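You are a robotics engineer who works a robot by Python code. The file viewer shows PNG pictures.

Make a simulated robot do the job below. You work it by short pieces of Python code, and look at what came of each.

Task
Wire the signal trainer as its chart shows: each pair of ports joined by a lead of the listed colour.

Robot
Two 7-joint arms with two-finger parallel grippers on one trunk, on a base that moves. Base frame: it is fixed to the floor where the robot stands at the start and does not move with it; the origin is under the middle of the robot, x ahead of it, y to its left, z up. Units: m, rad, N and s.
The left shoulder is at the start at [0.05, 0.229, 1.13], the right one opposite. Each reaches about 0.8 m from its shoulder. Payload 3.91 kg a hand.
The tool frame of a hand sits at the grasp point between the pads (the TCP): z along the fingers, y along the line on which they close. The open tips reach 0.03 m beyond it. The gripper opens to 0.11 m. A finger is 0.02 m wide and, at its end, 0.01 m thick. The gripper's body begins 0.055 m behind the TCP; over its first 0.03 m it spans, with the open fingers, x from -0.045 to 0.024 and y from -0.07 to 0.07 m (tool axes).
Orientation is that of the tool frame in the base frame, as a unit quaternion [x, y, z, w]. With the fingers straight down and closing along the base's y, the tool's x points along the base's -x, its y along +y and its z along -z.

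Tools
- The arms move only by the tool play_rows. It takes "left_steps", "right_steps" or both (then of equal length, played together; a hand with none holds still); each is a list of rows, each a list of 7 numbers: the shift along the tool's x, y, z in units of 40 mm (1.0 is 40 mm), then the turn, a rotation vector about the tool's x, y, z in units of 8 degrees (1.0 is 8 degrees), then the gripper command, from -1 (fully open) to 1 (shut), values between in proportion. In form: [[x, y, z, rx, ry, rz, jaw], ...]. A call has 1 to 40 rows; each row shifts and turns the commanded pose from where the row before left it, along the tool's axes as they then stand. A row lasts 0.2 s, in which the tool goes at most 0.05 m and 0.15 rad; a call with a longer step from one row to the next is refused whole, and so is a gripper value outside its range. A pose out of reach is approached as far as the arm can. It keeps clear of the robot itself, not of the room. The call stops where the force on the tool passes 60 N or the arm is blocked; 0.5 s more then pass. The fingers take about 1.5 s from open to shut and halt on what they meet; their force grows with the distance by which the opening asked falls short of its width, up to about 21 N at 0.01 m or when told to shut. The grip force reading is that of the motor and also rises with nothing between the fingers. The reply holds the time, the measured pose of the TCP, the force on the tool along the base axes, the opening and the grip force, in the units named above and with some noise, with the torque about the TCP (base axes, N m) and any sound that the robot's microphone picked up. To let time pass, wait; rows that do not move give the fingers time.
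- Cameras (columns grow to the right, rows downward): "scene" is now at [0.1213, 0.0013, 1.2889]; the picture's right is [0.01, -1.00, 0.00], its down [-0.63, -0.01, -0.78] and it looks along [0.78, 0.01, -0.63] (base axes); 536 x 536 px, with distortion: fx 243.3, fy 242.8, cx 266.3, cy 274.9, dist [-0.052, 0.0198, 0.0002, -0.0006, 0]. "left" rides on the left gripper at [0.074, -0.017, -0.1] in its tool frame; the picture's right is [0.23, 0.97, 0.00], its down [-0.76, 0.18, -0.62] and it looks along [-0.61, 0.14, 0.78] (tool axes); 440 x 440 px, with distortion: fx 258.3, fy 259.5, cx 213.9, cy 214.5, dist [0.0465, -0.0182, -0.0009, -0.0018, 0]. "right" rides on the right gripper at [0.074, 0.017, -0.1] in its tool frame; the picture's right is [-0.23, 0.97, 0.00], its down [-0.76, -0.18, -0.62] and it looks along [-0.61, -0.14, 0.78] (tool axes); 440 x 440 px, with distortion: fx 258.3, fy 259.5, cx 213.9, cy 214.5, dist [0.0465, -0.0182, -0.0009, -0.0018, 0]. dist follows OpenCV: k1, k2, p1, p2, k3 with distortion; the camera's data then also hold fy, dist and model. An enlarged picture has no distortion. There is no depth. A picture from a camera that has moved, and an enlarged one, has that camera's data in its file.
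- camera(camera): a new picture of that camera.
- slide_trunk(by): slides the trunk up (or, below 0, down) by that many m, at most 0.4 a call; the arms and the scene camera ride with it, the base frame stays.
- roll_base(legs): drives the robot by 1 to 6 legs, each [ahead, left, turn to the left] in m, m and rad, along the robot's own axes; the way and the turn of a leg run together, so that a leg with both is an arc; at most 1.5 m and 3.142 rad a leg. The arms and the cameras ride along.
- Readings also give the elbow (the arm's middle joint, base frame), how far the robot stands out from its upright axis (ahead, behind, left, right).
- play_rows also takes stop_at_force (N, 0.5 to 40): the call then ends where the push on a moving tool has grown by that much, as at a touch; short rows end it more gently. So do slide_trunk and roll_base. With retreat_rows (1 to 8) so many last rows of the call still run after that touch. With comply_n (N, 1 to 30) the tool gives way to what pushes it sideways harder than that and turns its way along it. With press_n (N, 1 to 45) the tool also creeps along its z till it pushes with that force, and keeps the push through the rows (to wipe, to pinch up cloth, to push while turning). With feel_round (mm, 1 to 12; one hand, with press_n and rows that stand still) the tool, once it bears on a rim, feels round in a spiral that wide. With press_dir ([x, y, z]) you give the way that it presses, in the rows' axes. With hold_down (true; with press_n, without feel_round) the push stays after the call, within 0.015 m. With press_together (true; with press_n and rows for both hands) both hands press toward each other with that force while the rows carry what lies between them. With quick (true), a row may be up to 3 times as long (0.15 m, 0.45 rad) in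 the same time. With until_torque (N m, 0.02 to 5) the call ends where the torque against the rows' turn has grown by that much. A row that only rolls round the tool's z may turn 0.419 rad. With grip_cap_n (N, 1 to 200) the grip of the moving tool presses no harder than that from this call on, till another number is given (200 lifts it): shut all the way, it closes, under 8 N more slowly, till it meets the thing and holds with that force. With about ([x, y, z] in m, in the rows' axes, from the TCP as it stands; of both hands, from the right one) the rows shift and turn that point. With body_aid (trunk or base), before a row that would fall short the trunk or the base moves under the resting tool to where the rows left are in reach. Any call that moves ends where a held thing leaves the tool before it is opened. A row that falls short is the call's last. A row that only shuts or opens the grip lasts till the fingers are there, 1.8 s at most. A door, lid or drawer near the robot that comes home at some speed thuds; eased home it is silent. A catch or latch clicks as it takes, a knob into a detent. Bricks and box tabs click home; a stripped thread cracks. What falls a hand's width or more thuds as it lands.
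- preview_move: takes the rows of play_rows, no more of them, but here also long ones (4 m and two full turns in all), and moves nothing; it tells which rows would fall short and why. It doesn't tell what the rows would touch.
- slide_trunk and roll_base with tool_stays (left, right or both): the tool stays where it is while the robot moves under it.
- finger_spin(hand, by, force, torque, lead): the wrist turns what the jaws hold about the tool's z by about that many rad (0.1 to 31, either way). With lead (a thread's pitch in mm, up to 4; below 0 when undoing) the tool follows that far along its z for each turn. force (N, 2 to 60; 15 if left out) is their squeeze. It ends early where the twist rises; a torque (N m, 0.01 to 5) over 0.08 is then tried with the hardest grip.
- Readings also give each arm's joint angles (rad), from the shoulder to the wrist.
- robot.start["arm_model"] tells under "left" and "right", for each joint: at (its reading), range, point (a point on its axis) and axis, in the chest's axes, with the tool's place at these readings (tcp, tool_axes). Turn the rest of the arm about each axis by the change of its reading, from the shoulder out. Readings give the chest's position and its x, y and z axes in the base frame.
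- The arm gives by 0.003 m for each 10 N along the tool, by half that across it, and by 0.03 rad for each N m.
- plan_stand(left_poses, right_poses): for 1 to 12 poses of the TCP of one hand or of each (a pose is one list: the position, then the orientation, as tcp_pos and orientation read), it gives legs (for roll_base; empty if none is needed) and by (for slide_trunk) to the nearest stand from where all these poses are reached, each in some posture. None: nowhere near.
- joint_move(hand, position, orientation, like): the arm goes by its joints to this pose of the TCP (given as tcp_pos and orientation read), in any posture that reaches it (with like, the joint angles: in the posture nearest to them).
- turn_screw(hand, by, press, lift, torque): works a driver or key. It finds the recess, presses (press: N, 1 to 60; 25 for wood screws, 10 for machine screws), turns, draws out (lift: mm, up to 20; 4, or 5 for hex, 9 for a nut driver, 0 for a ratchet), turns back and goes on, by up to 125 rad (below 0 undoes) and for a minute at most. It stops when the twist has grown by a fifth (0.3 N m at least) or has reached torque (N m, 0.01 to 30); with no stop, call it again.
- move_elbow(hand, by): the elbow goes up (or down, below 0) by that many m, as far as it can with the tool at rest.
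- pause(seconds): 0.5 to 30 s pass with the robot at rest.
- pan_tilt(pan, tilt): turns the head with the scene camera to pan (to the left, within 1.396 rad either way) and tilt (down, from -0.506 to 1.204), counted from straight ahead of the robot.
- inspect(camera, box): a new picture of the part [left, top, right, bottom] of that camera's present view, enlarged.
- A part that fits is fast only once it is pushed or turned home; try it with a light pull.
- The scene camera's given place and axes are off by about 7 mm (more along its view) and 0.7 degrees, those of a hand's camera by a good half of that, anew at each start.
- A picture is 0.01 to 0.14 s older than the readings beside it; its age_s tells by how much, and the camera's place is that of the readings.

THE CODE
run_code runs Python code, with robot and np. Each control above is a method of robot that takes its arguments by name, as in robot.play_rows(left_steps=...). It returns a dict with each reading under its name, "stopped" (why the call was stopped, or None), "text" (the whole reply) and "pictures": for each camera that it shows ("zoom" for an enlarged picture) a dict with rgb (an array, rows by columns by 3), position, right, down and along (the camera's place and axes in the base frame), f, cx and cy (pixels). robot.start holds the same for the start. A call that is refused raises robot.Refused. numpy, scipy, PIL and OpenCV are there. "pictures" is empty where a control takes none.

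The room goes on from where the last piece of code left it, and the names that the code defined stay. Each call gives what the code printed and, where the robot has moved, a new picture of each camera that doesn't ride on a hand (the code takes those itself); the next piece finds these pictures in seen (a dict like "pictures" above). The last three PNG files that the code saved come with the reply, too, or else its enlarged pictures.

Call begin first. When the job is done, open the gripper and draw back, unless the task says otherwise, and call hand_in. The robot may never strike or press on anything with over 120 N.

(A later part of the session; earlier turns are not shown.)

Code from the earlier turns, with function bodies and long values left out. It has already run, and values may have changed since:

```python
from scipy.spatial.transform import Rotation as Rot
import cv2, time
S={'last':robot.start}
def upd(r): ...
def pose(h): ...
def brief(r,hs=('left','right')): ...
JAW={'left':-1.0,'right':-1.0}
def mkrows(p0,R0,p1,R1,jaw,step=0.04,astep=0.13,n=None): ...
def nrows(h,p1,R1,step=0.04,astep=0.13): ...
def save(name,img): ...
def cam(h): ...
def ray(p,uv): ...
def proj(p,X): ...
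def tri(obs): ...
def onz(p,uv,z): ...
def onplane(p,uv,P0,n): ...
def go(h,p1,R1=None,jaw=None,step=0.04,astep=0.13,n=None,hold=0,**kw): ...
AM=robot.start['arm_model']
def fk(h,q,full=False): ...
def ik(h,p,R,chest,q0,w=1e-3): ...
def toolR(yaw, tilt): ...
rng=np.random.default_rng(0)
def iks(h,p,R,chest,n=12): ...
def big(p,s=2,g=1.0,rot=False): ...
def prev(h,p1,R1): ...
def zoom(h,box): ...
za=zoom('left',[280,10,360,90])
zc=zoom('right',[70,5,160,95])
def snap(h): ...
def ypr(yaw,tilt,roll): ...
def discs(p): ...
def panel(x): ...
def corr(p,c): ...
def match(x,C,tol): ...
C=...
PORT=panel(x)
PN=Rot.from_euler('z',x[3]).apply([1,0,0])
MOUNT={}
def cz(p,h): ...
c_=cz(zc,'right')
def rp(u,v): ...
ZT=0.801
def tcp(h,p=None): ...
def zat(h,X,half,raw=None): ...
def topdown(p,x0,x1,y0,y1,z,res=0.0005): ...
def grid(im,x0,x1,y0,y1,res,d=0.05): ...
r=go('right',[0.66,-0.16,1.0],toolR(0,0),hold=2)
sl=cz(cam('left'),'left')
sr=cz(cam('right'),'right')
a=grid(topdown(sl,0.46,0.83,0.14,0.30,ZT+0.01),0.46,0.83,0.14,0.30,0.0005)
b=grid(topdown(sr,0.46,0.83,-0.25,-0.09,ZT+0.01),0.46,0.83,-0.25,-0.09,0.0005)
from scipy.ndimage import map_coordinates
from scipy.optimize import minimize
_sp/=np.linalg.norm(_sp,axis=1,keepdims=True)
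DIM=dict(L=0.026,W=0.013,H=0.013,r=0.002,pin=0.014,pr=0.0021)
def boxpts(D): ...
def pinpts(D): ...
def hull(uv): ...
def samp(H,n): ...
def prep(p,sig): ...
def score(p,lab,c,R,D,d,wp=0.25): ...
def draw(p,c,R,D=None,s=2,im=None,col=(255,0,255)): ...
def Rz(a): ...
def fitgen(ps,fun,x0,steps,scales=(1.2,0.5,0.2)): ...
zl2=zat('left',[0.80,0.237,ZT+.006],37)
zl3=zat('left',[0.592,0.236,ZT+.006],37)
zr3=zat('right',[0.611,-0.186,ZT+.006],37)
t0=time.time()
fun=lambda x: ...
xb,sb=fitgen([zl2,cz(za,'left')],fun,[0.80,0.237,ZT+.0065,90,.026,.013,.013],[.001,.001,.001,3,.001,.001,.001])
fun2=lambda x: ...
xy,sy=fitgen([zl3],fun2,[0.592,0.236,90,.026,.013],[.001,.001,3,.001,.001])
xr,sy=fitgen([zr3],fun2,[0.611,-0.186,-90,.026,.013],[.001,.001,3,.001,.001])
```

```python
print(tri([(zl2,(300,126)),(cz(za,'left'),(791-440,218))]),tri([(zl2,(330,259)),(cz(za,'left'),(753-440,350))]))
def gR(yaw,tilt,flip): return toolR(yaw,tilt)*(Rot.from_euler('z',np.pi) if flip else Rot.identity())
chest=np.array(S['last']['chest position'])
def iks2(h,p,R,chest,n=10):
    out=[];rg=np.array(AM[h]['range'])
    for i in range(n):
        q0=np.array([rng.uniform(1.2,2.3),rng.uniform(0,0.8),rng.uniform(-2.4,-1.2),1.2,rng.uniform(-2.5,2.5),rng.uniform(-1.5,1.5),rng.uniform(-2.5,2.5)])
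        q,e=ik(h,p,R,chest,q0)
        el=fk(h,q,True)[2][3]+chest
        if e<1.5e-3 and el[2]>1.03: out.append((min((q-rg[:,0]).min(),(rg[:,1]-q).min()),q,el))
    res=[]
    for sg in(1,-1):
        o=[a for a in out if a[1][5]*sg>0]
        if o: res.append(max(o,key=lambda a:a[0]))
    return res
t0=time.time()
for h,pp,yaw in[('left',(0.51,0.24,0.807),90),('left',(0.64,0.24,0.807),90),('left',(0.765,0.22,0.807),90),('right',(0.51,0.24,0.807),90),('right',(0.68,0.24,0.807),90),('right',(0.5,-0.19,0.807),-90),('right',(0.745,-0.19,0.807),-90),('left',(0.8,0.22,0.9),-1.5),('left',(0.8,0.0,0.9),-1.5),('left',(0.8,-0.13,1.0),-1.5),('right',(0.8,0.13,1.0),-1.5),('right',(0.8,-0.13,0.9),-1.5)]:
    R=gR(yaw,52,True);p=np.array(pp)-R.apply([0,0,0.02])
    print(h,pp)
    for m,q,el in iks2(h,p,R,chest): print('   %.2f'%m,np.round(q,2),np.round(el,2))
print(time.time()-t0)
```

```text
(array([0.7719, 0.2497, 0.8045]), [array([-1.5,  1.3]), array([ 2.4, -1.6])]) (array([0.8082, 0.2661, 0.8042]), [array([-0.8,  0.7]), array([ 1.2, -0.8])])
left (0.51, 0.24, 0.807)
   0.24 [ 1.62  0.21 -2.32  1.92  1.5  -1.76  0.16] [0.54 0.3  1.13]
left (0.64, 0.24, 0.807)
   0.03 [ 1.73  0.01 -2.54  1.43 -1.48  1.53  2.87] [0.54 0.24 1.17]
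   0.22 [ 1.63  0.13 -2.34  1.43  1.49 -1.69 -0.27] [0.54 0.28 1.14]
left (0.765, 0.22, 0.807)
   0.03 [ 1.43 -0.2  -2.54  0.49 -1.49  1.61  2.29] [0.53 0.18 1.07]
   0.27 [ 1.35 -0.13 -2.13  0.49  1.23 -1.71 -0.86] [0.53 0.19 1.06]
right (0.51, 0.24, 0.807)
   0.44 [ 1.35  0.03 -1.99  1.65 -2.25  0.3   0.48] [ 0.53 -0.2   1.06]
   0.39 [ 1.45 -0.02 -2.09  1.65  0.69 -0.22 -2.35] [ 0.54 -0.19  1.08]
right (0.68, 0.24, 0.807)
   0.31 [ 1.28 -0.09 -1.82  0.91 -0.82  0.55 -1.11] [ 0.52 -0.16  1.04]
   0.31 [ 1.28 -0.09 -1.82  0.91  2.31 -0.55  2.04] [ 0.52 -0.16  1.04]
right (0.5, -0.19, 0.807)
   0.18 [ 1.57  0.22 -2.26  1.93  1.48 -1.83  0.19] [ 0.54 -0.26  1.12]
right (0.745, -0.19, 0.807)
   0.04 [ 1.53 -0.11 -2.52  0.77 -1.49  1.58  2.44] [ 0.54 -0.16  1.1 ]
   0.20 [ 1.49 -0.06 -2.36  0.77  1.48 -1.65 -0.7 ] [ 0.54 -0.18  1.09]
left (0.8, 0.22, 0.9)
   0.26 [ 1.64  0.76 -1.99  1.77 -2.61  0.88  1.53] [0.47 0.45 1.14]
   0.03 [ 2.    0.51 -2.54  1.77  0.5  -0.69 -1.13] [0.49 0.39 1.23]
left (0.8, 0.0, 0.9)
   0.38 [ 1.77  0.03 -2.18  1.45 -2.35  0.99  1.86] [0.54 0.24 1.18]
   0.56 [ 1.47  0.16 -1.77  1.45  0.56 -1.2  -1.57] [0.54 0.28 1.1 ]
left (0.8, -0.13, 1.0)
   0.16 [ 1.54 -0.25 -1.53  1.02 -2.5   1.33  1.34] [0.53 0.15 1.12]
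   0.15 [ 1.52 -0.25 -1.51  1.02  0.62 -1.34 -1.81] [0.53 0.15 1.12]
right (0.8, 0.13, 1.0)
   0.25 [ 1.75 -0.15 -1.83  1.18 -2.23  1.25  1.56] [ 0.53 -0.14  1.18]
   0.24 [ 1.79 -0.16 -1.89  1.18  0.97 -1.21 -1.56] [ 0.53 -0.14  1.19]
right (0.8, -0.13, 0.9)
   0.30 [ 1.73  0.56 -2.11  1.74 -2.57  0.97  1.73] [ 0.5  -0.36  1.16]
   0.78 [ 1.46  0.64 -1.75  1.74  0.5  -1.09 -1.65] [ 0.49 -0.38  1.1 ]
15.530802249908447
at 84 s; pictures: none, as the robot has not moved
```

```python
ZT=0.800;ZP=ZT+0.0065
NAMES=['red','white1','blue1','yellow1','yellow2','green1','green2','black','white2','blue2']
PL={'left':{},'right':{}}
def fitflat(p,x0,y0,yaw0,rng_=0.004):
    fun=lambda x:(np.array([x[0],x[1],ZP]),Rz(x[2]),DIM)
    d=max(1.0,0.0012*p['f']/np.linalg.norm(np.array([x0,y0,ZP])-p['position']));lab=prep(p,d*0.7)
    g=np.arange(-rng_,rng_+1e-6,0.002)
    best=max(([x0+a,y0+b,yaw0] for a in g for b in g),key=lambda x:score(p,lab,*fun(x),d))
    x,s=fitgen([p],fun,best,[.001,.001,3]);return x,s,draw(p,*fun(x),s=1)
init={'left':{'yellow1':(0.592,0.237),'yellow2':(0.622,0.229),'green1':(0.653,0.228),'green2':(0.683,0.227),'black':(0.713,0.22),'white2':(0.768,0.222),'blue2':(0.804,0.238)},
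'right':{'yellow2':(0.612,-0.186),'green1':(0.642,-0.187),'green2':(0.673,-0.187),'black':(0.716,-0.195),'white2':(0.748,-0.194),'blue2':(0.78,-0.177)}}
ims=[]
for h,yaw in(('left',89),('right',-91)):
    for n_,(a,b) in init[h].items():
        p=zat(h,[a,b,ZP],37);x_,s_,im=fitflat(p,a,b,yaw);PL[h][n_]=x_;print(h,n_,x_,round(s_,1));ims.append(cv2.resize(im,(220,220)))
save('a.png',np.vstack([np.hstack((ims+ims)[i*5:i*5+5]) for i in range(3)]))
r=go('left',[0.53,0.22,1.0],toolR(0,0),hold=2);r=go('right',[0.53,-0.16,1.0],toolR(0,0),hold=2)
sl=cz(cam('left'),'left');sr=cz(cam('right'),'right')
a=grid(topdown(sl,0.44,0.64,0.14,0.30,ZP),0.44,0.64,0.14,0.30,0.0005);b=grid(topdown(sr,0.44,0.64,-0.25,-0.09,ZP),0.44,0.64,-0.25,-0.09,0.0005)
save('b.png',np.hstack([a,b]))
```

```text
left yellow1 [ 0.5918  0.2371 88.0285] 8.0
left yellow2 [ 0.6225  0.2301 88.0872] 7.2
left green1 [ 0.6531  0.2296 90.5909] 6.0
left green2 [ 0.684   0.2286 90.4172] 6.4
left black [ 0.714   0.2217 90.2451] 6.2
left white2 [ 0.7683  0.223  89.3848] 6.7
left blue2 [ 0.8041  0.2391 88.7727] 6.9
right yellow2 [  0.6124  -0.1867 -90.8756] 7.3
right green1 [  0.6434  -0.1877 -91.7633] 5.4
right green2 [  0.6741  -0.1885 -91.7471] 5.1
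right black [  0.7173  -0.1961 -88.2733] 4.6
right white2 [  0.7504  -0.1947 -92.4014] 5.2
right blue2 [  0.7814  -0.1767 -92.1627] 5.4
at 87 s; pictures: scene, a.png, b.png
```

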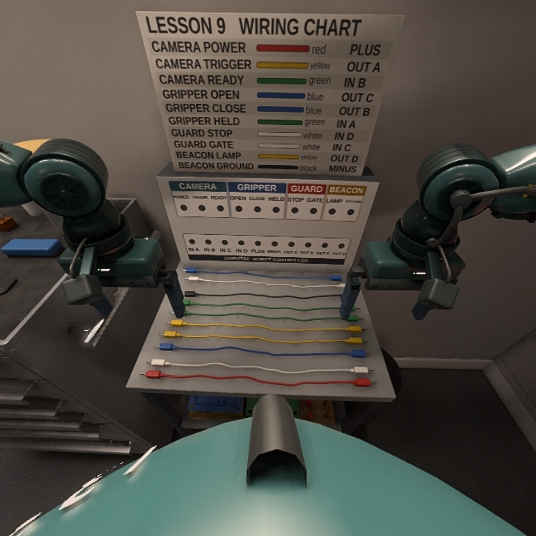

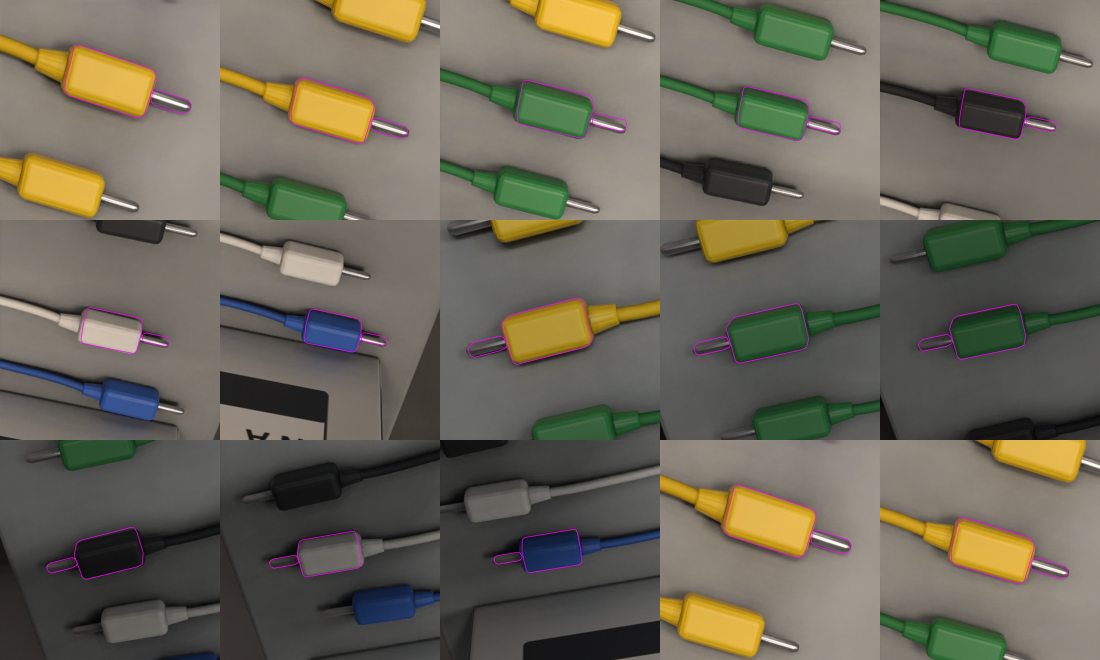

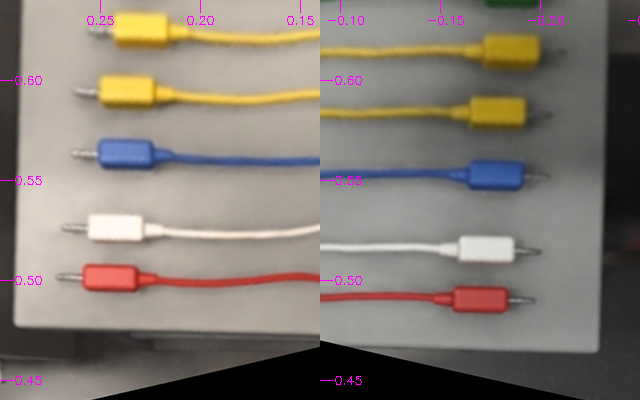

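```python
p=zat('left',[0.592,0.237,ZP],37);p2=zat('right',[0.612,-0.187,ZP],37)
fun=lambda x:(np.array(x[:3]),Rz(x[3]),dict(DIM,L=x[4],W=x[5],H=x[5]))
xa,s_=fitgen([zl3,p],fun,[0.592,0.237,ZP+0.002,88,.026,.013],[.001,.001,.002,3,.001,.001]);print(xa,s_)
xb,s_=fitgen([zr3,p2],fun,[0.6124,-0.1867,ZP+0.002,-91,.026,.013],[.001,.001,.002,3,.001,.001]);print(xb,s_)
save('a.png',np.vstack([np.hstack([draw(zl3,*fun(xa),s=1),draw(p,*fun(xa),s=1)]),np.hstack([draw(zr3,*fun(xb),s=1),draw(p2,*fun(xb),s=1)])]))
init={'left':{'red':(0.501,0.245),'white1':(0.526,0.242),'blue1':(0.563,0.237)},
'right':{'red':(0.49,-0.17),'white1':(0.515,-0.173),'blue1':(0.552,-0.178),'yellow1':(0.583,-0.178)}}
for h,yaw in(('left',89),('right',-91)):
    for n_,(a,b) in init[h].items():
        p=zat(h,[a,b,ZP],37);x_,s_,im=fitflat(p,a,b,yaw);PL[h][n_]=x_;print(h,n_,x_,round(s_,1))
```

```text
[ 0.5917  0.2365  0.8113 88.1115  0.0259  0.0125] 7.614532470703125
[  0.6123  -0.185    0.8108 -90.9858   0.0258   0.0124] 6.6241374015808105
left red [ 0.501   0.2455 88.7657] 7.0
left white1 [ 0.5253  0.2427 88.1881] 6.5
left blue1 [ 0.5625  0.238  90.243 ] 6.8
right red [  0.4906  -0.1699 -91.6368] 6.1
right white1 [  0.5153  -0.1719 -91.9766] 5.4
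right blue1 [  0.5524  -0.1776 -91.9766] 5.6
right yellow1 [  0.5834  -0.1783 -90.5194] 5.8
at 87 s; pictures: a.png
```

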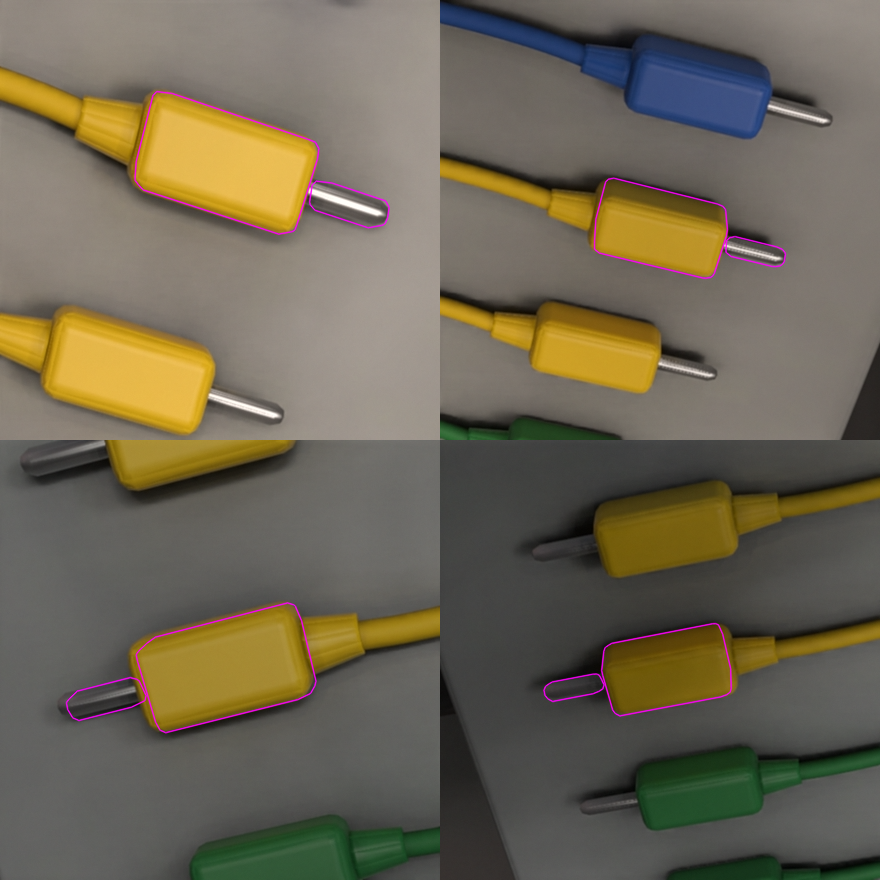

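```python
ZT=0.8045;ZP=0.811
TILT=55
def jpath(h,q1,n=9):
    q0=np.array(S['last'][h+'_joint angles']);ch=np.array(S['last']['chest position'])
    for t in np.linspace(0,1,n):
        P,Rt,pts=fk(h,q0+(q1-q0)*t,True);print('  tcp',np.round(P+ch,2),'wr',np.round(pts[5]+ch,2),'el',np.round(pts[3]+ch,2))
HOME={'left':(np.array([0.64,0.2,1.04]),gR(0,TILT,True)),'right':(np.array([0.64,-0.17,1.04]),gR(0,TILT,True))}
QH={}
for h in('left','right'):
    q,e=ik(h,*HOME[h],np.array(S['last']['chest position']),np.array([1.7,0.6,-1.9,2.0,0.6,-1.2,-1.5]));QH[h]=q;print(h,q,e,S['last'][h+'_joint angles']);jpath(h,q)
```

```text
left [ 1.8702  0.9507 -1.8162  2.393   0.7179 -1.3705 -1.5572] 2.614617525978948e-06 [2.22, 0.908, -2.094, 2.215, 1.89, -1.358, 1.168]
  tcp [0.53 0.22 1.  ] wr [0.53 0.22 1.19] el [0.4  0.48 1.25]
  tcp [0.55 0.22 0.99] wr [0.53 0.22 1.18] el [0.4  0.48 1.24]
  tcp [0.56 0.22 0.99] wr [0.52 0.21 1.18] el [0.41 0.49 1.23]
  tcp [0.58 0.22 0.99] wr [0.51 0.21 1.17] el [0.41 0.49 1.22]
  tcp [0.59 0.22 1.  ] wr [0.51 0.21 1.17] el [0.41 0.49 1.22]
  tcp [0.61 0.22 1.  ] wr [0.5  0.21 1.16] el [0.41 0.49 1.21]
  tcp [0.62 0.21 1.01] wr [0.5  0.2  1.16] el [0.42 0.49 1.2 ]
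  tcp [0.63 0.21 1.03] wr [0.49 0.2  1.15] el [0.42 0.49 1.19]
  tcp [0.64 0.2  1.04] wr [0.48 0.2  1.15] el [0.42 0.49 1.18]
right [ 1.8816  1.0001 -1.8308  2.4008  0.7161 -1.3398 -1.586 ] 2.7922928952657016e-06 [2.206, 0.855, -2.07, 2.211, -1.241, 1.342, -1.927]
  tcp [ 0.53 -0.16  1.  ] wr [ 0.53 -0.16  1.19] el [ 0.41 -0.43  1.25]
  tcp [ 0.5  -0.09  1.01] wr [ 0.52 -0.16  1.18] el [ 0.41 -0.43  1.24]
  tcp [ 0.5  -0.02  1.05] wr [ 0.52 -0.16  1.18] el [ 0.41 -0.44  1.23]
  tcp [0.52 0.01 1.1 ] wr [ 0.51 -0.16  1.17] el [ 0.41 -0.44  1.22]
  tcp [0.56 0.02 1.13] wr [ 0.51 -0.16  1.17] el [ 0.41 -0.44  1.22]
  tcp [ 0.61 -0.01  1.15] wr [ 0.5  -0.17  1.16] el [ 0.41 -0.45  1.21]
  tcp [ 0.64 -0.05  1.13] wr [ 0.5  -0.17  1.16] el [ 0.41 -0.45  1.2 ]
  tcp [ 0.66 -0.11  1.09] wr [ 0.49 -0.17  1.15] el [ 0.41 -0.46  1.19]
  tcp [ 0.64 -0.17  1.04] wr [ 0.48 -0.17  1.15] el [ 0.41 -0.46  1.18]
at 87 s; pictures: none, as the robot has not moved
```

```python
for h in('left','right'):
    r=upd(robot.joint_move(hand=h,position=list(map(float,HOME[h][0])),orientation=list(map(float,HOME[h][1].as_quat())),like=list(map(float,QH[h]))))
    print(r['stopped'],r[h+'_joint angles'])
def jawv(w): return 1-2*w/0.11
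JAW['left']=JAW['right']=jawv(0.021)
r=upd(robot.play_rows(left_steps=[[0]*6+[JAW['left']]]*2,right_steps=[[0]*6+[JAW['right']]]*2));brief(r)
cl=cz(cam('left'),'left');cr=cz(cam('right'),'right')
def fingers(p,h,w,im,s):
    P,R=tcp(h)
    for sg in(1,-1):
        pts=np.array([[-.01,sg*w/2,-.02],[-.01,sg*w/2,.03],[.01,sg*w/2,.03],[.01,sg*w/2,-.02],[.01,sg*w/2,.03],[.01,sg*(w/2+.01),.03],[.01,sg*(w/2+.01),.01]])
        uv=(proj(p,R.apply(pts)+P)+.5)*s-.5;cv2.polylines(im,[np.round(uv*16).astype(np.int32)],False,(255,0,255),1,cv2.LINE_AA,4)
    return im
ims=[]
for h in('left','right'):
    P,R=tcp(h);p=zat(h,P+R.apply([0,0,0.02]),60);ims.append(fingers(p,h,S['last'][h+'_width'],big(p,1.5,0.6).copy(),1.5))
save('a.png',np.hstack([cl['rgb'],cr['rgb']]));save('b.png',np.hstack(ims))
```

```text
None [1.822, 0.955, -1.772, 2.393, 0.707, -1.391, -1.576]
None [1.859, 1.004, -1.81, 2.4, 0.716, -1.347, -1.597]
t=96.3 stop=None
 left p=[0.6401, 0.2001, 1.04] q=[0.887, 0.002, 0.461, -0.002] F=[-0.8, 0.5, -0.1] M=[-0.01, -0.01, 0.0] w=0.0212 g=0.0
 right p=[0.6412, -0.1701, 1.0399] q=[0.887, 0.0, 0.462, 0.001] F=[-0.1, 0.1, -0.2] M=[-0.02, 0.04, -0.03] w=0.0208 g=0.1
at 96 s; pictures: scene, a.png, b.png
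```

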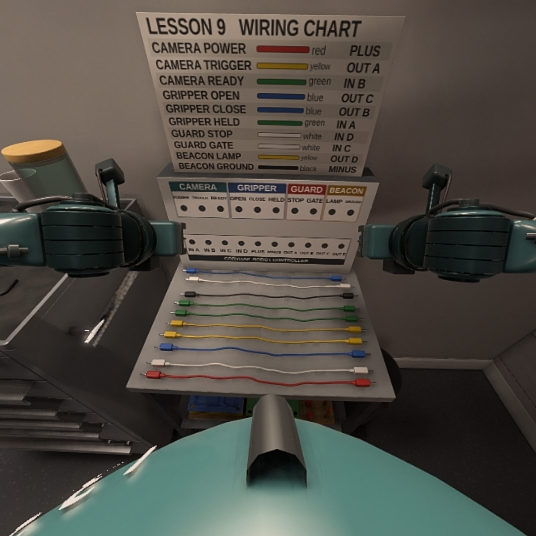

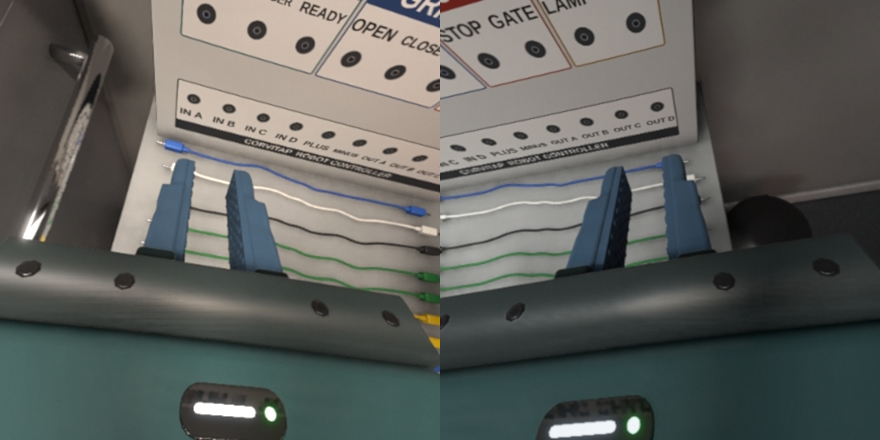

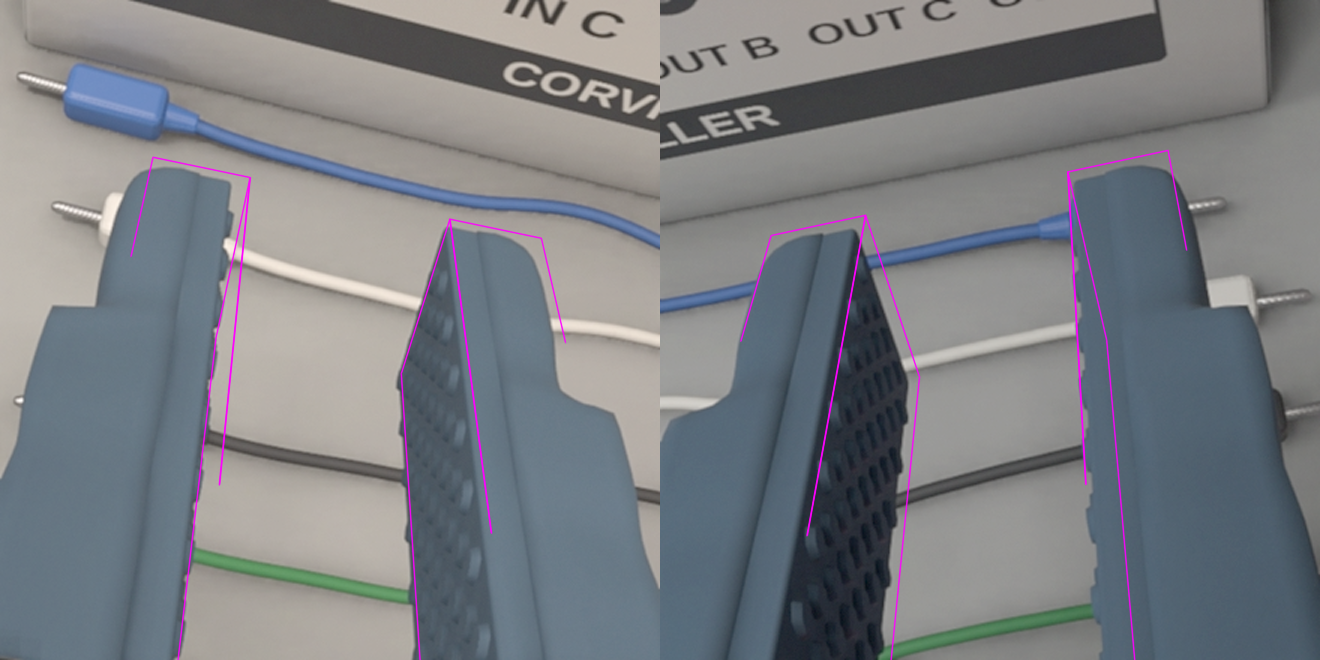

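```python
def pose(h): return tcp(h)
def GR(yaw,tilt=None): return gR(yaw,TILT if tilt is None else tilt,True)
def ctool(tilt=None,hh=0.0055,ff=0.003):
    t=np.radians(TILT if tilt is None else tilt)
    return np.array([-0.01,0,0.03])+ff*np.array([np.cos(t),0,np.sin(t)])+hh*np.array([np.sin(t),0,-np.cos(t)])
def rowsfor(h,wps,step=0.03,astep=0.1):
    p0,R0=pose(h);rows=[]
    for p1,R1 in wps:
        R1=R0 if R1 is None else R1
        rows+=mkrows(p0,R0,np.array(p1,float),R1,JAW[h],step,astep);p0,R0=np.array(p1,float),R1
    return rows
def play(check=True,**kw):
    keys=[k for k in kw if k.endswith('_steps')];n=max(len(kw[k]) for k in keys)
    for k in keys: kw[k]=kw[k]+[[0]*6+[kw[k][-1][6]]]*(n-len(kw[k]))
    for i in range(0,n,40):
        a={k:kw[k][i:i+40] for k in keys}
        if check:
            t=robot.preview_move(**a)['text']
            if 'every row is in reach' not in t: raise RuntimeError(t)
        r=upd(robot.play_rows(**{**kw,**a}))
        if r['stopped']: print('STOP:',r['stopped']);break
    return r
def mv(h,*wps,step=0.03,astep=0.1,hold=1,**kw):
    return play(**{h+'_steps':rowsfor(h,wps,step,astep)+[[0]*6+[JAW[h]]]*hold},**kw)
def fine(h,p,R,tol=0.0004,n=3):
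    for i in range(n):
        p0,R0=pose(h);e=np.linalg.norm(p0-p);a=(R0.inv()*R).magnitude()
        if e<tol and a<0.006: break
        mv(h,(p,R),hold=1,check=False)
    p0,R0=pose(h);return (p0-p)*1000,np.degrees((R0*R.inv()).as_rotvec())
def gpose(pl,dz=0,tilt=None,dyaw=0):
    R=GR(pl[2]+dyaw,tilt);return np.array([pl[0],pl[1],ZP+dz])-R.apply(ctool(tilt)),R
def st(h):
    r=S['last'];print(h,'tcp',pose(h)[0],'F',r[h+'_wrist_force'],r.get(h+'_mean force'),'w',r[h+'_width'],'g',r[h+'_grip_force'],'q',r[h+'_joint angles'],'el',r[h+'_elbow'])
h='left';pl=PL[h]['blue1']
p,R=gpose(pl,0.10);r=mv(h,(p,R));st(h)
p,R=gpose(pl,0.035);r=mv(h,(p,R));print(fine(h,p,R));st(h)
z_=zat(h,[pl[0],pl[1],ZP],50);x_,s_,im=fitflat(z_,*pl);print(x_,s_)
save('a.png',np.hstack([cam(h)['rgb'],im]))
```

```text
left tcp [0.5642 0.2182 0.9316] F [-0.5, -0.4, 1.4] [0.02, -0.02, 0.07] w 0.0212 g 0.1 q [1.904, 0.211, -2.251, 1.874, 1.677, -1.868, -0.066] el [0.525, 0.2991, 1.2209]
(array([-0.1586,  0.8147, -0.5281]), array([ 0.0013,  0.0251, -0.1673]))
left tcp [0.5624 0.217  0.8654] F [0.1, 0.9, -1.2] [0.02, -0.02, 0.07] w 0.0212 g 0.0 q [1.765, 0.154, -2.325, 1.792, 1.604, -1.789, -0.024] el [0.5324, 0.2824, 1.1785]
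[ 0.5604  0.236  87.2072] 6.797606468200684
at 103 s; pictures: scene, a.png
```

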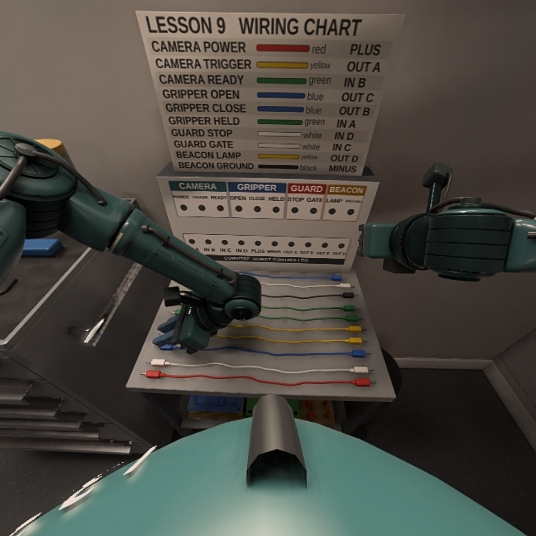

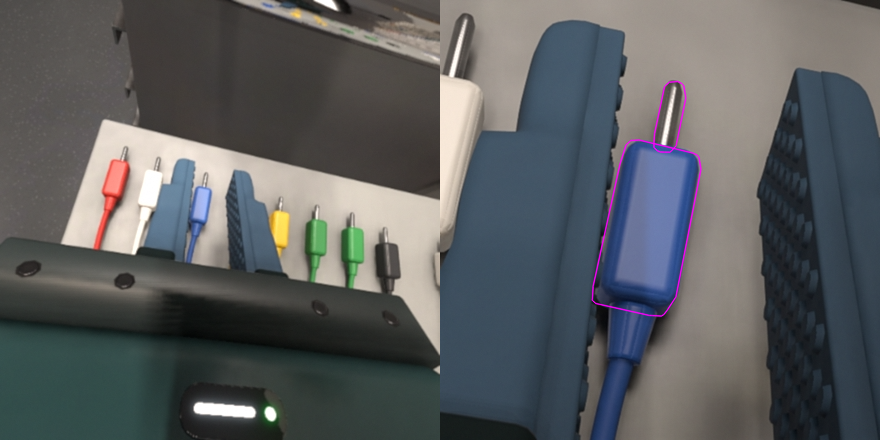

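```python
DIM.update(W=0.0125,H=0.0125)
pl=np.array([0.561,0.2365,89.0])
p,R=gpose(pl,0.008);mv(h,(p,R),step=0.01);print(fine(h,p,R));st(h)
p,R=gpose(pl,-0.008);r=mv(h,(p,R),step=0.001,hold=0,stop_at_force=2.5);st(h)
P,Rn=pose(h);print('K',P+Rn.apply([-0.01,0,0.03]))
r=upd(robot.pause(seconds=0.6));st(h)
z_=zat(h,[pl[0],pl[1],ZP],50);x_,s_,im=fitflat(z_,*pl);print(x_,s_)
save('a.png',np.hstack([z_['rgb'],im]))
```

```text
(array([-1.098 , -1.0593, -2.0376]), array([-0.0682,  0.2078, -0.0015]))
left tcp [0.5595 0.2136 0.8369] F [-0.1, 0.1, -0.2] [0.02, -0.02, 0.07] w 0.0212 g 0.1 q [1.696, 0.127, -2.347, 1.756, 1.559, -1.763, -0.009] el [0.5404, 0.2753, 1.1565]
STOP: stopped in row 15 (left hand): the force on the tool changed by as much as was asked; the commanded pose now lies on the row's line, as far along as the tool got
left tcp [0.5626 0.2153 0.8257] F [0.2, -0.1, 0.3] [0.02, -0.02, 0.07] w 0.0212 g 0.5 q [1.667, 0.122, -2.36, 1.726, 1.538, -1.751, -0.012] el [0.5387, 0.2754, 1.1454]
K [0.5628 0.2341 0.8003]
left tcp [0.5626 0.2153 0.8257] F [-0.1, 0.5, -0.2] [0.11, 0.14, 0.28] w 0.0212 g 0.1 q [1.667, 0.122, -2.36, 1.726, 1.538, -1.749, -0.012] el [0.5387, 0.2754, 1.1454]
[ 0.5611  0.2347 88.7664] 7.762324810028076
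at 110 s; pictures: scene, a.png
```

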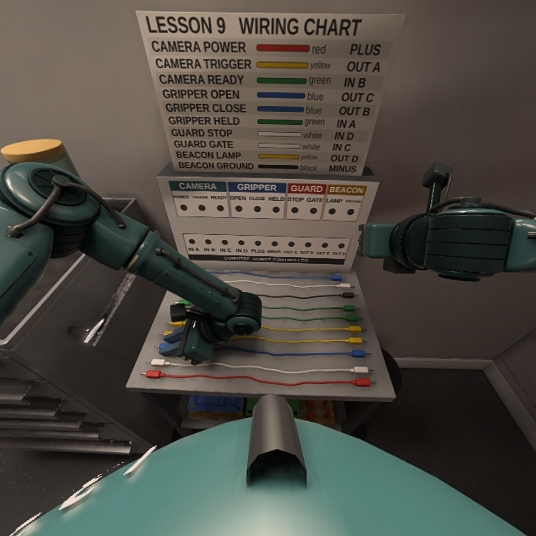

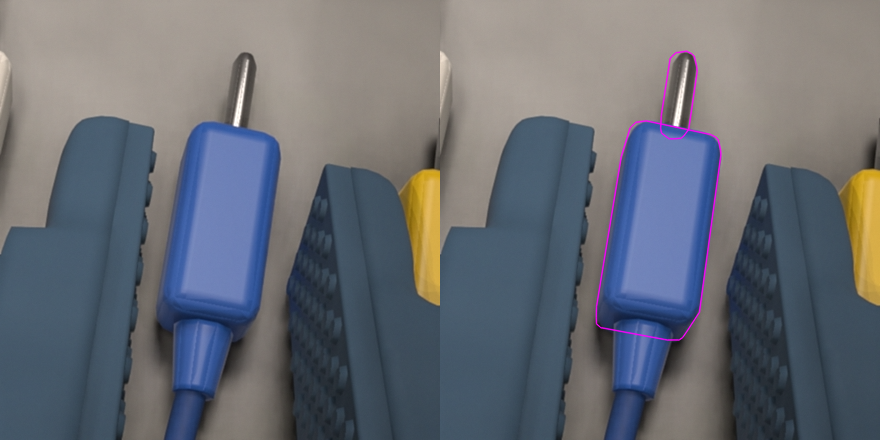

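```python
ZT=0.8015;ZP=0.8077
def jaw(h,v,n=2,**kw):
    JAW[h]=v;return upd(robot.play_rows(**{h+'_steps':[[0]*6+[v]]*n},**kw))
r=jaw(h,1.0,3);st(h)
Pg,Rg=pose(h);print('K',Pg+Rg.apply([-0.01,0,0.03]))
z1=zat(h,[pl[0],pl[1],ZP],50)
mv(h,(Pg+[0,-0.005,0.04],Rg),step=0.01);st(h)
P,R=pose(h);z2=zat(h,P+R.apply(ctool()),50)
save('a.png',np.hstack([z1['rgb'],z2['rgb']]))
zs=zat('scene',P+R.apply(ctool()),45);save('b.png',big(zs,1,0.7))
```

```text
left tcp [0.5625 0.2153 0.8258] F [-0.6, 0.8, 0.3] [-0.12, 0.05, 0.32] w 0.0121 g 21.3 q [1.667, 0.122, -2.36, 1.726, 1.538, -1.749, -0.012] el [0.5387, 0.2754, 1.1454]
K [0.5628 0.2341 0.8004]
left tcp [0.561  0.2104 0.8644] F [-0.9, 0.4, -0.1] [-0.12, 0.05, 0.32] w 0.0121 g 21.4 q [1.751, 0.148, -2.306, 1.792, 1.59, -1.805, -0.023] el [0.5336, 0.2821, 1.1725]
at 112 s; pictures: scene, a.png, b.png
```

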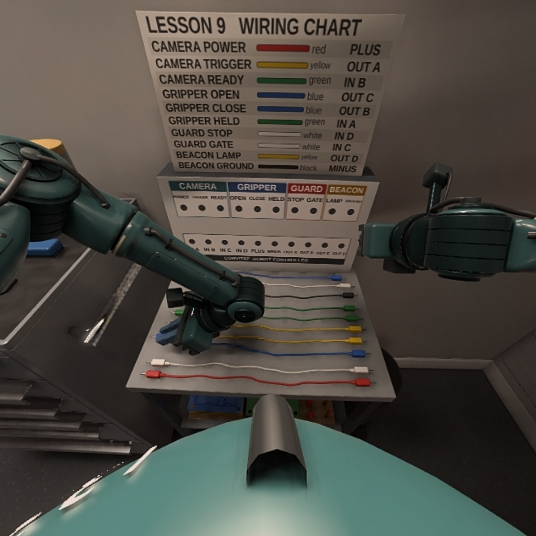

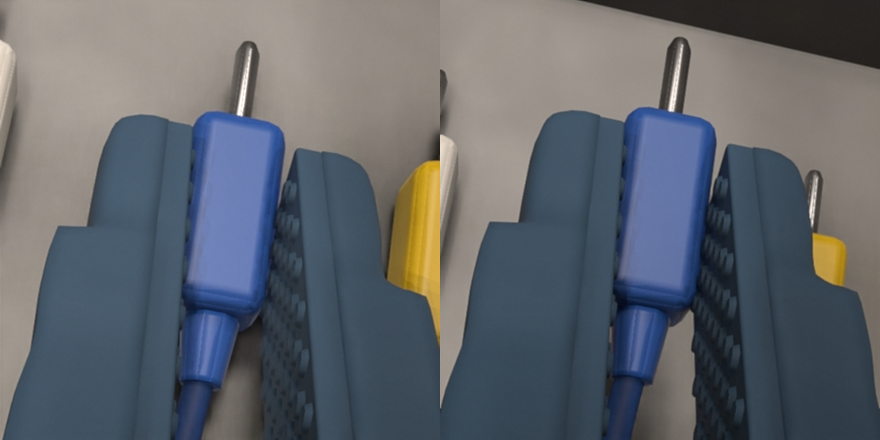

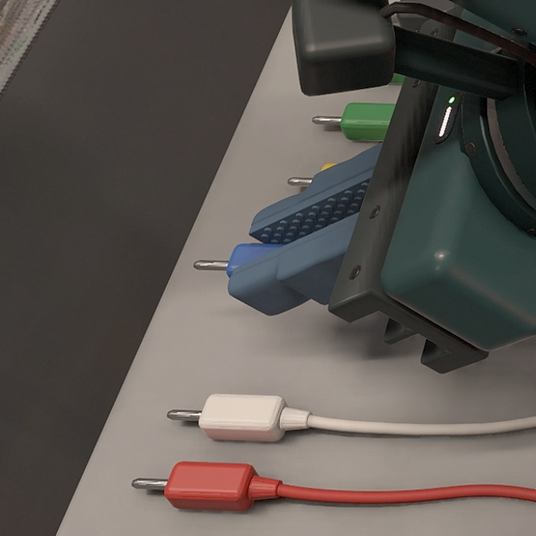

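```python
CT={'left':ctool(hh=0.0072,ff=0.003),'right':ctool(hh=0.0072,ff=0.003)}
def ppose(h,c,yaw,tilt=None):
    R=GR(yaw,tilt);return np.array(c,float)-R.apply(CT[h]),R
DIM.update(W=0.012,H=0.012)
mv('left',ppose('left',(0.575,0.215,0.86),60),ppose('left',(0.61,0.19,0.875),15));st('left')
h='right';pl=PL[h]['blue1']
mv(h,gpose(pl,0.12,dyaw=40),gpose(pl,0.07),gpose(pl,0.03));st(h)
z_=zat(h,[pl[0],pl[1],ZP],50);x_,s_,im=fitflat(z_,*pl);print(pl,x_,s_)
save('a.png',np.hstack([cam(h)['rgb'],im]))
```

```text
left tcp [0.5869 0.1831 0.894 ] F [0.6, 0.5, 0.2] [-0.12, 0.05, 0.32] w 0.0121 g 21.3 q [1.899, 0.36, -2.47, 2.375, 0.513, -1.573, -0.592] el [0.5132, 0.3466, 1.212]
right tcp [ 0.5547 -0.1573  0.8577] F [0.5, 0.0, -0.1] [-0.07, -0.08, -0.11] w 0.0208 g 0.1 q [1.71, 0.117, -2.293, 1.751, 1.627, -1.815, 0.024] el [0.5383, -0.2303, 1.1645]
[  0.5524  -0.1776 -91.9766] [  0.5531  -0.1712 -84.5785] 4.843116760253906
at 120 s; pictures: scene, a.png
```

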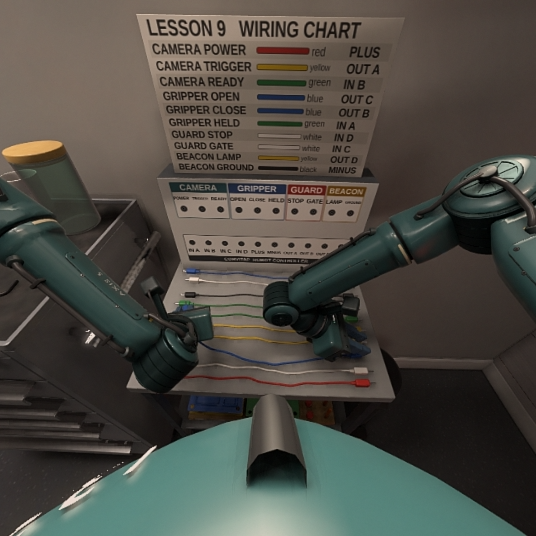

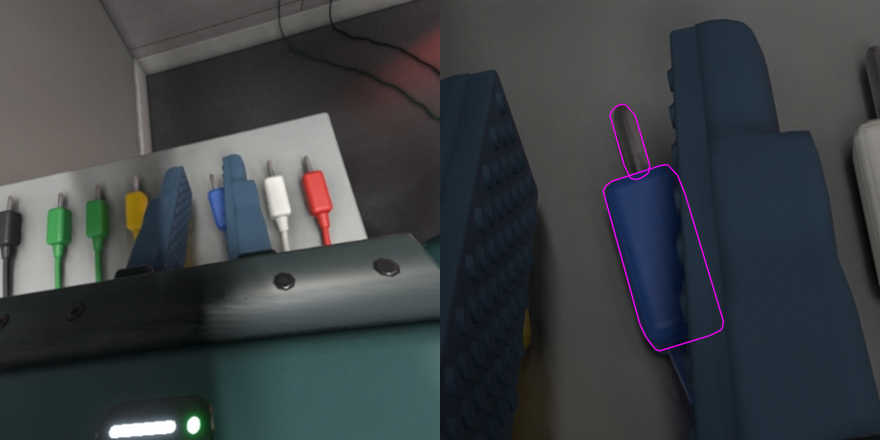

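```python
pl=x_.copy()
p,R=gpose(pl,0.025);mv(h,(p+[0.003,0,0],R))
def rel(h,d,n=1,hold=1,**kw):
    R=pose(h)[1];t=R.inv().apply(np.array(d,float)/n)/0.04
    return play(check=False,**{h+'_steps':[[*map(float,t),0,0,0,JAW[h]]]*n+[[0]*6+[JAW[h]]]*hold},**kw)
P0=pose(h)[0];cum=np.zeros(3);T0=np.array(S['last'][h+'_tcp_pos'])
for d in[(0,0,0),(1,0,0),(1,0,0),(1,0,0),(-1,0,0),(-1,0,0),(-1,0,0),(0,0,1),(0,0,1),(0,0,-1),(0,0,-1),(0,.5,0),(0,.5,0),(0,.5,0),(0,-1.5,0),(0,0,0)]:
    r=rel(h,np.array(d)/1000);cum+=d
    z_=zat(h,[pl[0],pl[1],ZP],50);x2,s_,im=fitflat(z_,*pl,rng_=0.0)
    print(cum,np.round((pose(h)[0]-P0)*1000,1),np.round((r[h+'_tcp_pos']-T0)*1000,1),np.round((x2-pl)[:2]*1000,1),r['clock'])
```

```text
[0. 0. 0.] [-0.5  0.2 -0.2] [-0.5  0.2 -0.2] [-1.6  0.7] 121.4
[1. 0. 0.] [ 0.8 -0.3 -0.9] [ 0.8  2.3 -0.7] [-1.3  0.6] 121.9
[2. 0. 0.] [ 2.4 -0.8 -1. ] [ 1.   0.6 -1. ] [-0.8  0. ] 122.4
[3. 0. 0.] [ 2.5 -0.3 -0.6] [ 2.2  1.  -0.9] [-1.6  0.4] 122.9
[2. 0. 0.] [ 3.2 -0.1 -1.1] [2.3 1.  0.3] [-0.1  0.8] 123.4
[1. 0. 0.] [ 2.4 -1.2 -0.4] [ 0.8  1.3 -0.6] [ 0.2 -0.7] 123.9
[0. 0. 0.] [-0.6  0.3 -0.8] [-0.4  1.5 -1.4] [-1.8  1. ] 124.4
[0. 0. 1.] [0.3 0.5 0. ] [-1.3  1.2  0.4] [-0.9  1.3] 124.9
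[0. 0. 2.] [-0.   0.9  2.3] [-0.9  1.3  1.3] [-0.9  1.1] 125.4
[0. 0. 1.] [0.5 0.5 0.5] [-0.8  1.4 -0.4] [-0.5  1.3] 125.9
[0. 0. 0.] [ 1.2  0.4 -1. ] [-0.1  0.4 -0.2] [0.1 1.3] 126.4
[0.  0.5 0. ] [ 1.2  0.5 -1. ] [-0.2  0.5 -0.2] [0.1 1.3] 126.9
[0. 1. 0.] [-0.3  1.2  0. ] [-0.8  2.6 -0.6] [-1.3  0.4] 127.4
[0.  1.5 0. ] [ 0.5  1.7 -0.6] [-1.2  3.1 -0.1] [-0.5  0.3] 128.0
[0. 0. 0.] [ 1.7  0.3 -0.9] [-0.3  1.3 -0.3] [0.6 1.1] 128.5
[0. 0. 0.] [ 1.7  0.3 -0.8] [-0.2  1.3 -0.2] [0.6 1. ] 129.0
at 129 s; pictures: scene, 385_zoom.png, 390_zoom.png, 395_zoom.png
```

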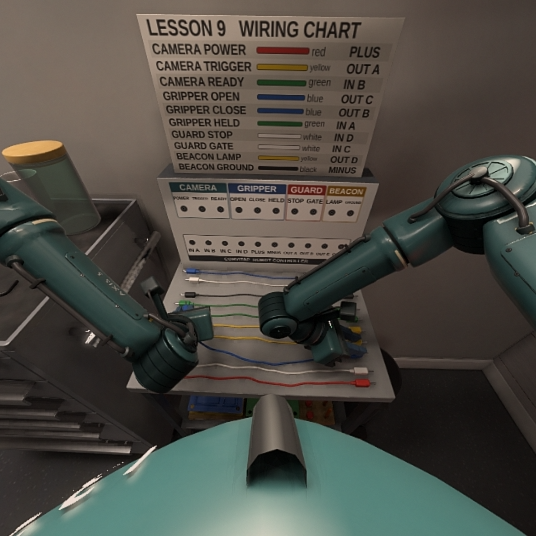

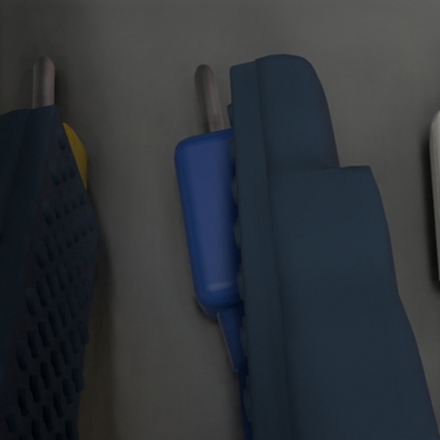

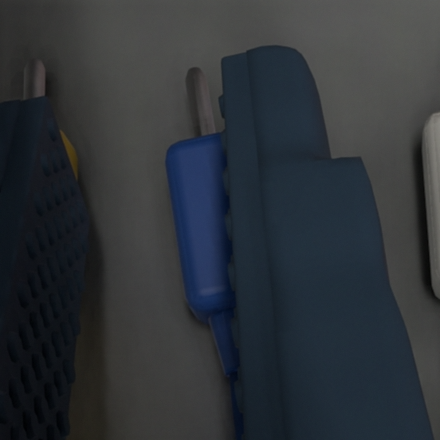

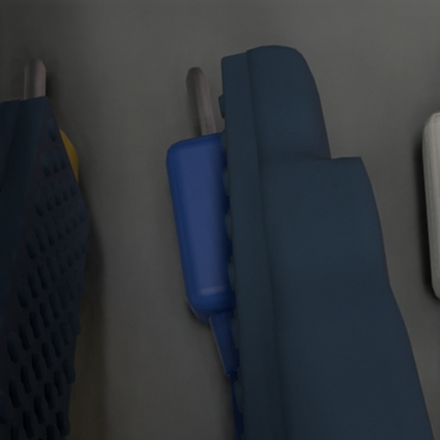

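```python
import os,glob
def pose(h):
    P,R=tcp(h);r=S['last'];P2=np.array(r[h+'_tcp_pos']);R2=Rot.from_quat(r[h+'_orientation'])
    if np.linalg.norm(P-P2)>0.006: return P,R
    return (P+P2)/2,Rot.concatenate([R,R2]).mean()
def rel(h,d,n=1,hold=1,dyaw=0,**kw):
    P,R=pose(h);c=R.apply(CT[h]);Rn=Rz(dyaw)*R
    rows=mkrows(P,R,P+np.array(d,float)+c-Rn.apply(CT[h]),Rn,JAW[h],n=n)
    return play(check=False,**{h+'_steps':rows+[[0]*6+[JAW[h]]]*hold},**kw)
YOFF={'left':-0.0,'right':0.0}
def heading(R): 
    z=R.apply([0,0,1]);return np.degrees(np.arctan2(z[1],z[0]))
def lookplug(h,pl,rng_=0.002):
    raw=cam(h);P,R=tcp(h,raw);z_=zat(h,[pl[0],pl[1],ZP],50,raw);x_,s_,im=fitflat(z_,*pl,rng_=rng_)
    c=P+R.apply(CT[h]);d=np.r_[x_[:2]-c[:2],ZP-c[2]];return x_,d,x_[2]-heading(R),s_,im
def descend(h,dz):
    rel(h,[0,0,dz+0.003],hold=0)
    r=rel(h,[0,0,-0.008],n=10,hold=0,stop_at_force=2.0)
    P,R=pose(h);print('touch' if r['stopped'] else 'NO TOUCH','K z',(P+R.apply([-0.01,0,0.03]))[2],r[h+'_wrist_force']);return r
x_,d,dy,s_,im0=lookplug(h,pl);print(x_,d,dy,s_)
rel(h,[d[0],d[1],0],dyaw=dy);rel(h,[0,0,d[2]+0.008],n=2)
x_,d,dy,s_,im1=lookplug(h,x_);print(x_,d,dy,s_)
save('a.png',np.hstack([im0,im1]))
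```

```text
[  0.5537  -0.1702 -84.5615] [-0.0035  0.     -0.0273] -0.018686816993408684 4.797641754150391
[  0.5531  -0.1713 -84.9777] [ 0.0006 -0.0001 -0.0083] -0.4369230358919509 5.7000627517700195
at 130 s; pictures: scene, a.png
```

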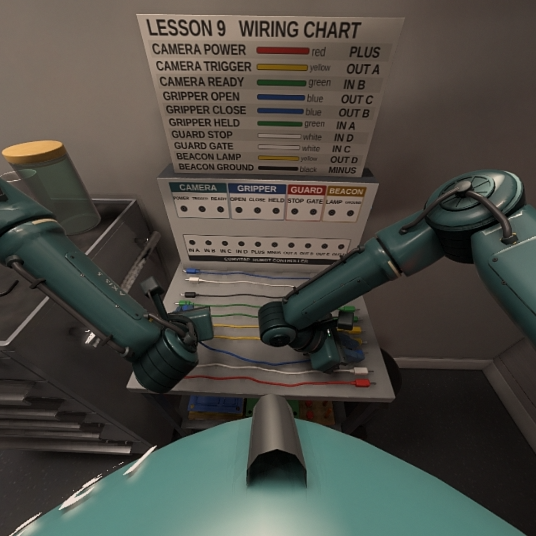

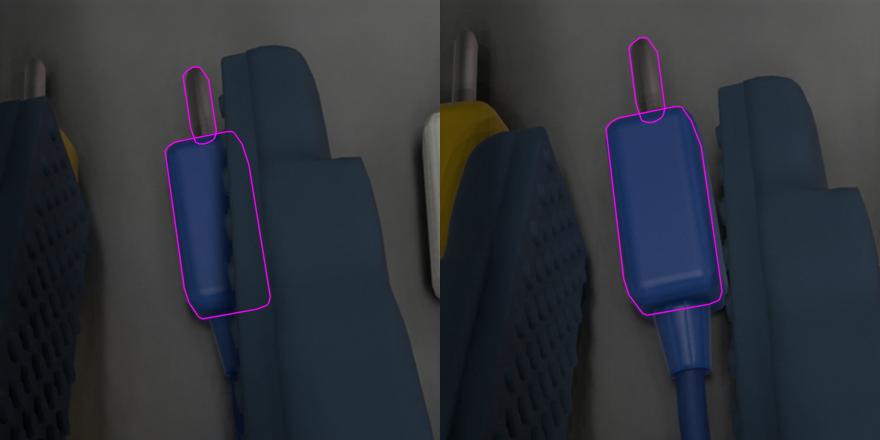

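```python
rel(h,[d[0],d[1],0],dyaw=dy,hold=0);descend(h,d[2]);jaw(h,1.0,3);st(h)
def fixed(h):
    # fixed zoom box round the fingertips, camera expressed in the tool frame
    box={'left':[162,140,262,240],'right':[166,136,266,236]}[h]
    z=zoom(h,box);q=dict(z);Rm=MOUNT[h][1].as_matrix();q['position']=MOUNT[h][0].copy();q['right'],q['down'],q['along']=Rm.T
    return cz(q,h),cz(z,h)
Rpt=GR(0).inv()   # plug frame in the tool frame
def inhand(h,free=False):
    q,zw=fixed(h)
    fun=lambda x:(CT[h]+Rpt.apply([x[0],x[1],x[4] if free else 0]),Rpt*Rot.from_euler('zy',[x[2],x[3]],degrees=True),DIM)
    x,s=fitgen([q],fun,[0,0,0,0]+[0]*free,[.001,.001,2,3]+[.001]*free)
    c,R,_=fun(x);return x,s,draw(q,c,R,s=1),c,R
xa,s_,ima,_,_=inhand(h,True);print(xa,s_)
rel(h,[0,0.004,0.04],n=4)
xb,s_,imb,_,_=inhand(h,True);print(xb,s_)
xc,s_,imc,_,_=inhand('left',True);print(xc,s_)
save('a.png',np.hstack([ima,imb,imc]))
```

```text
STOP: stopped in row 7 (right hand): the force on the tool changed by as much as was asked; the commanded pose now lies on the row's line, as far along as the tool got
touch K z 0.8006497098350388 [-0.2, 0.9, 0.3]
right tcp [ 0.5506 -0.1504  0.8261] F [0.3, 0.7, 0.1] [-0.02, -0.01, -0.18] w 0.0118 g 20.6 q [1.637, 0.068, -2.328, 1.747, 1.517, -1.777, 0.016] el [0.5384, -0.2171, 1.1424]
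[ 0.0141  0.006  -6.2401 -9.479  -0.0246] 4.78485107421875
[ 0.0136  0.0054 -4.9534 -8.7647 -0.0237] 4.978363990783691
[ 0.0084 -0.0011  2.2406 -6.7455 -0.0155] 6.400470733642578
at 135 s; pictures: scene, a.png
```

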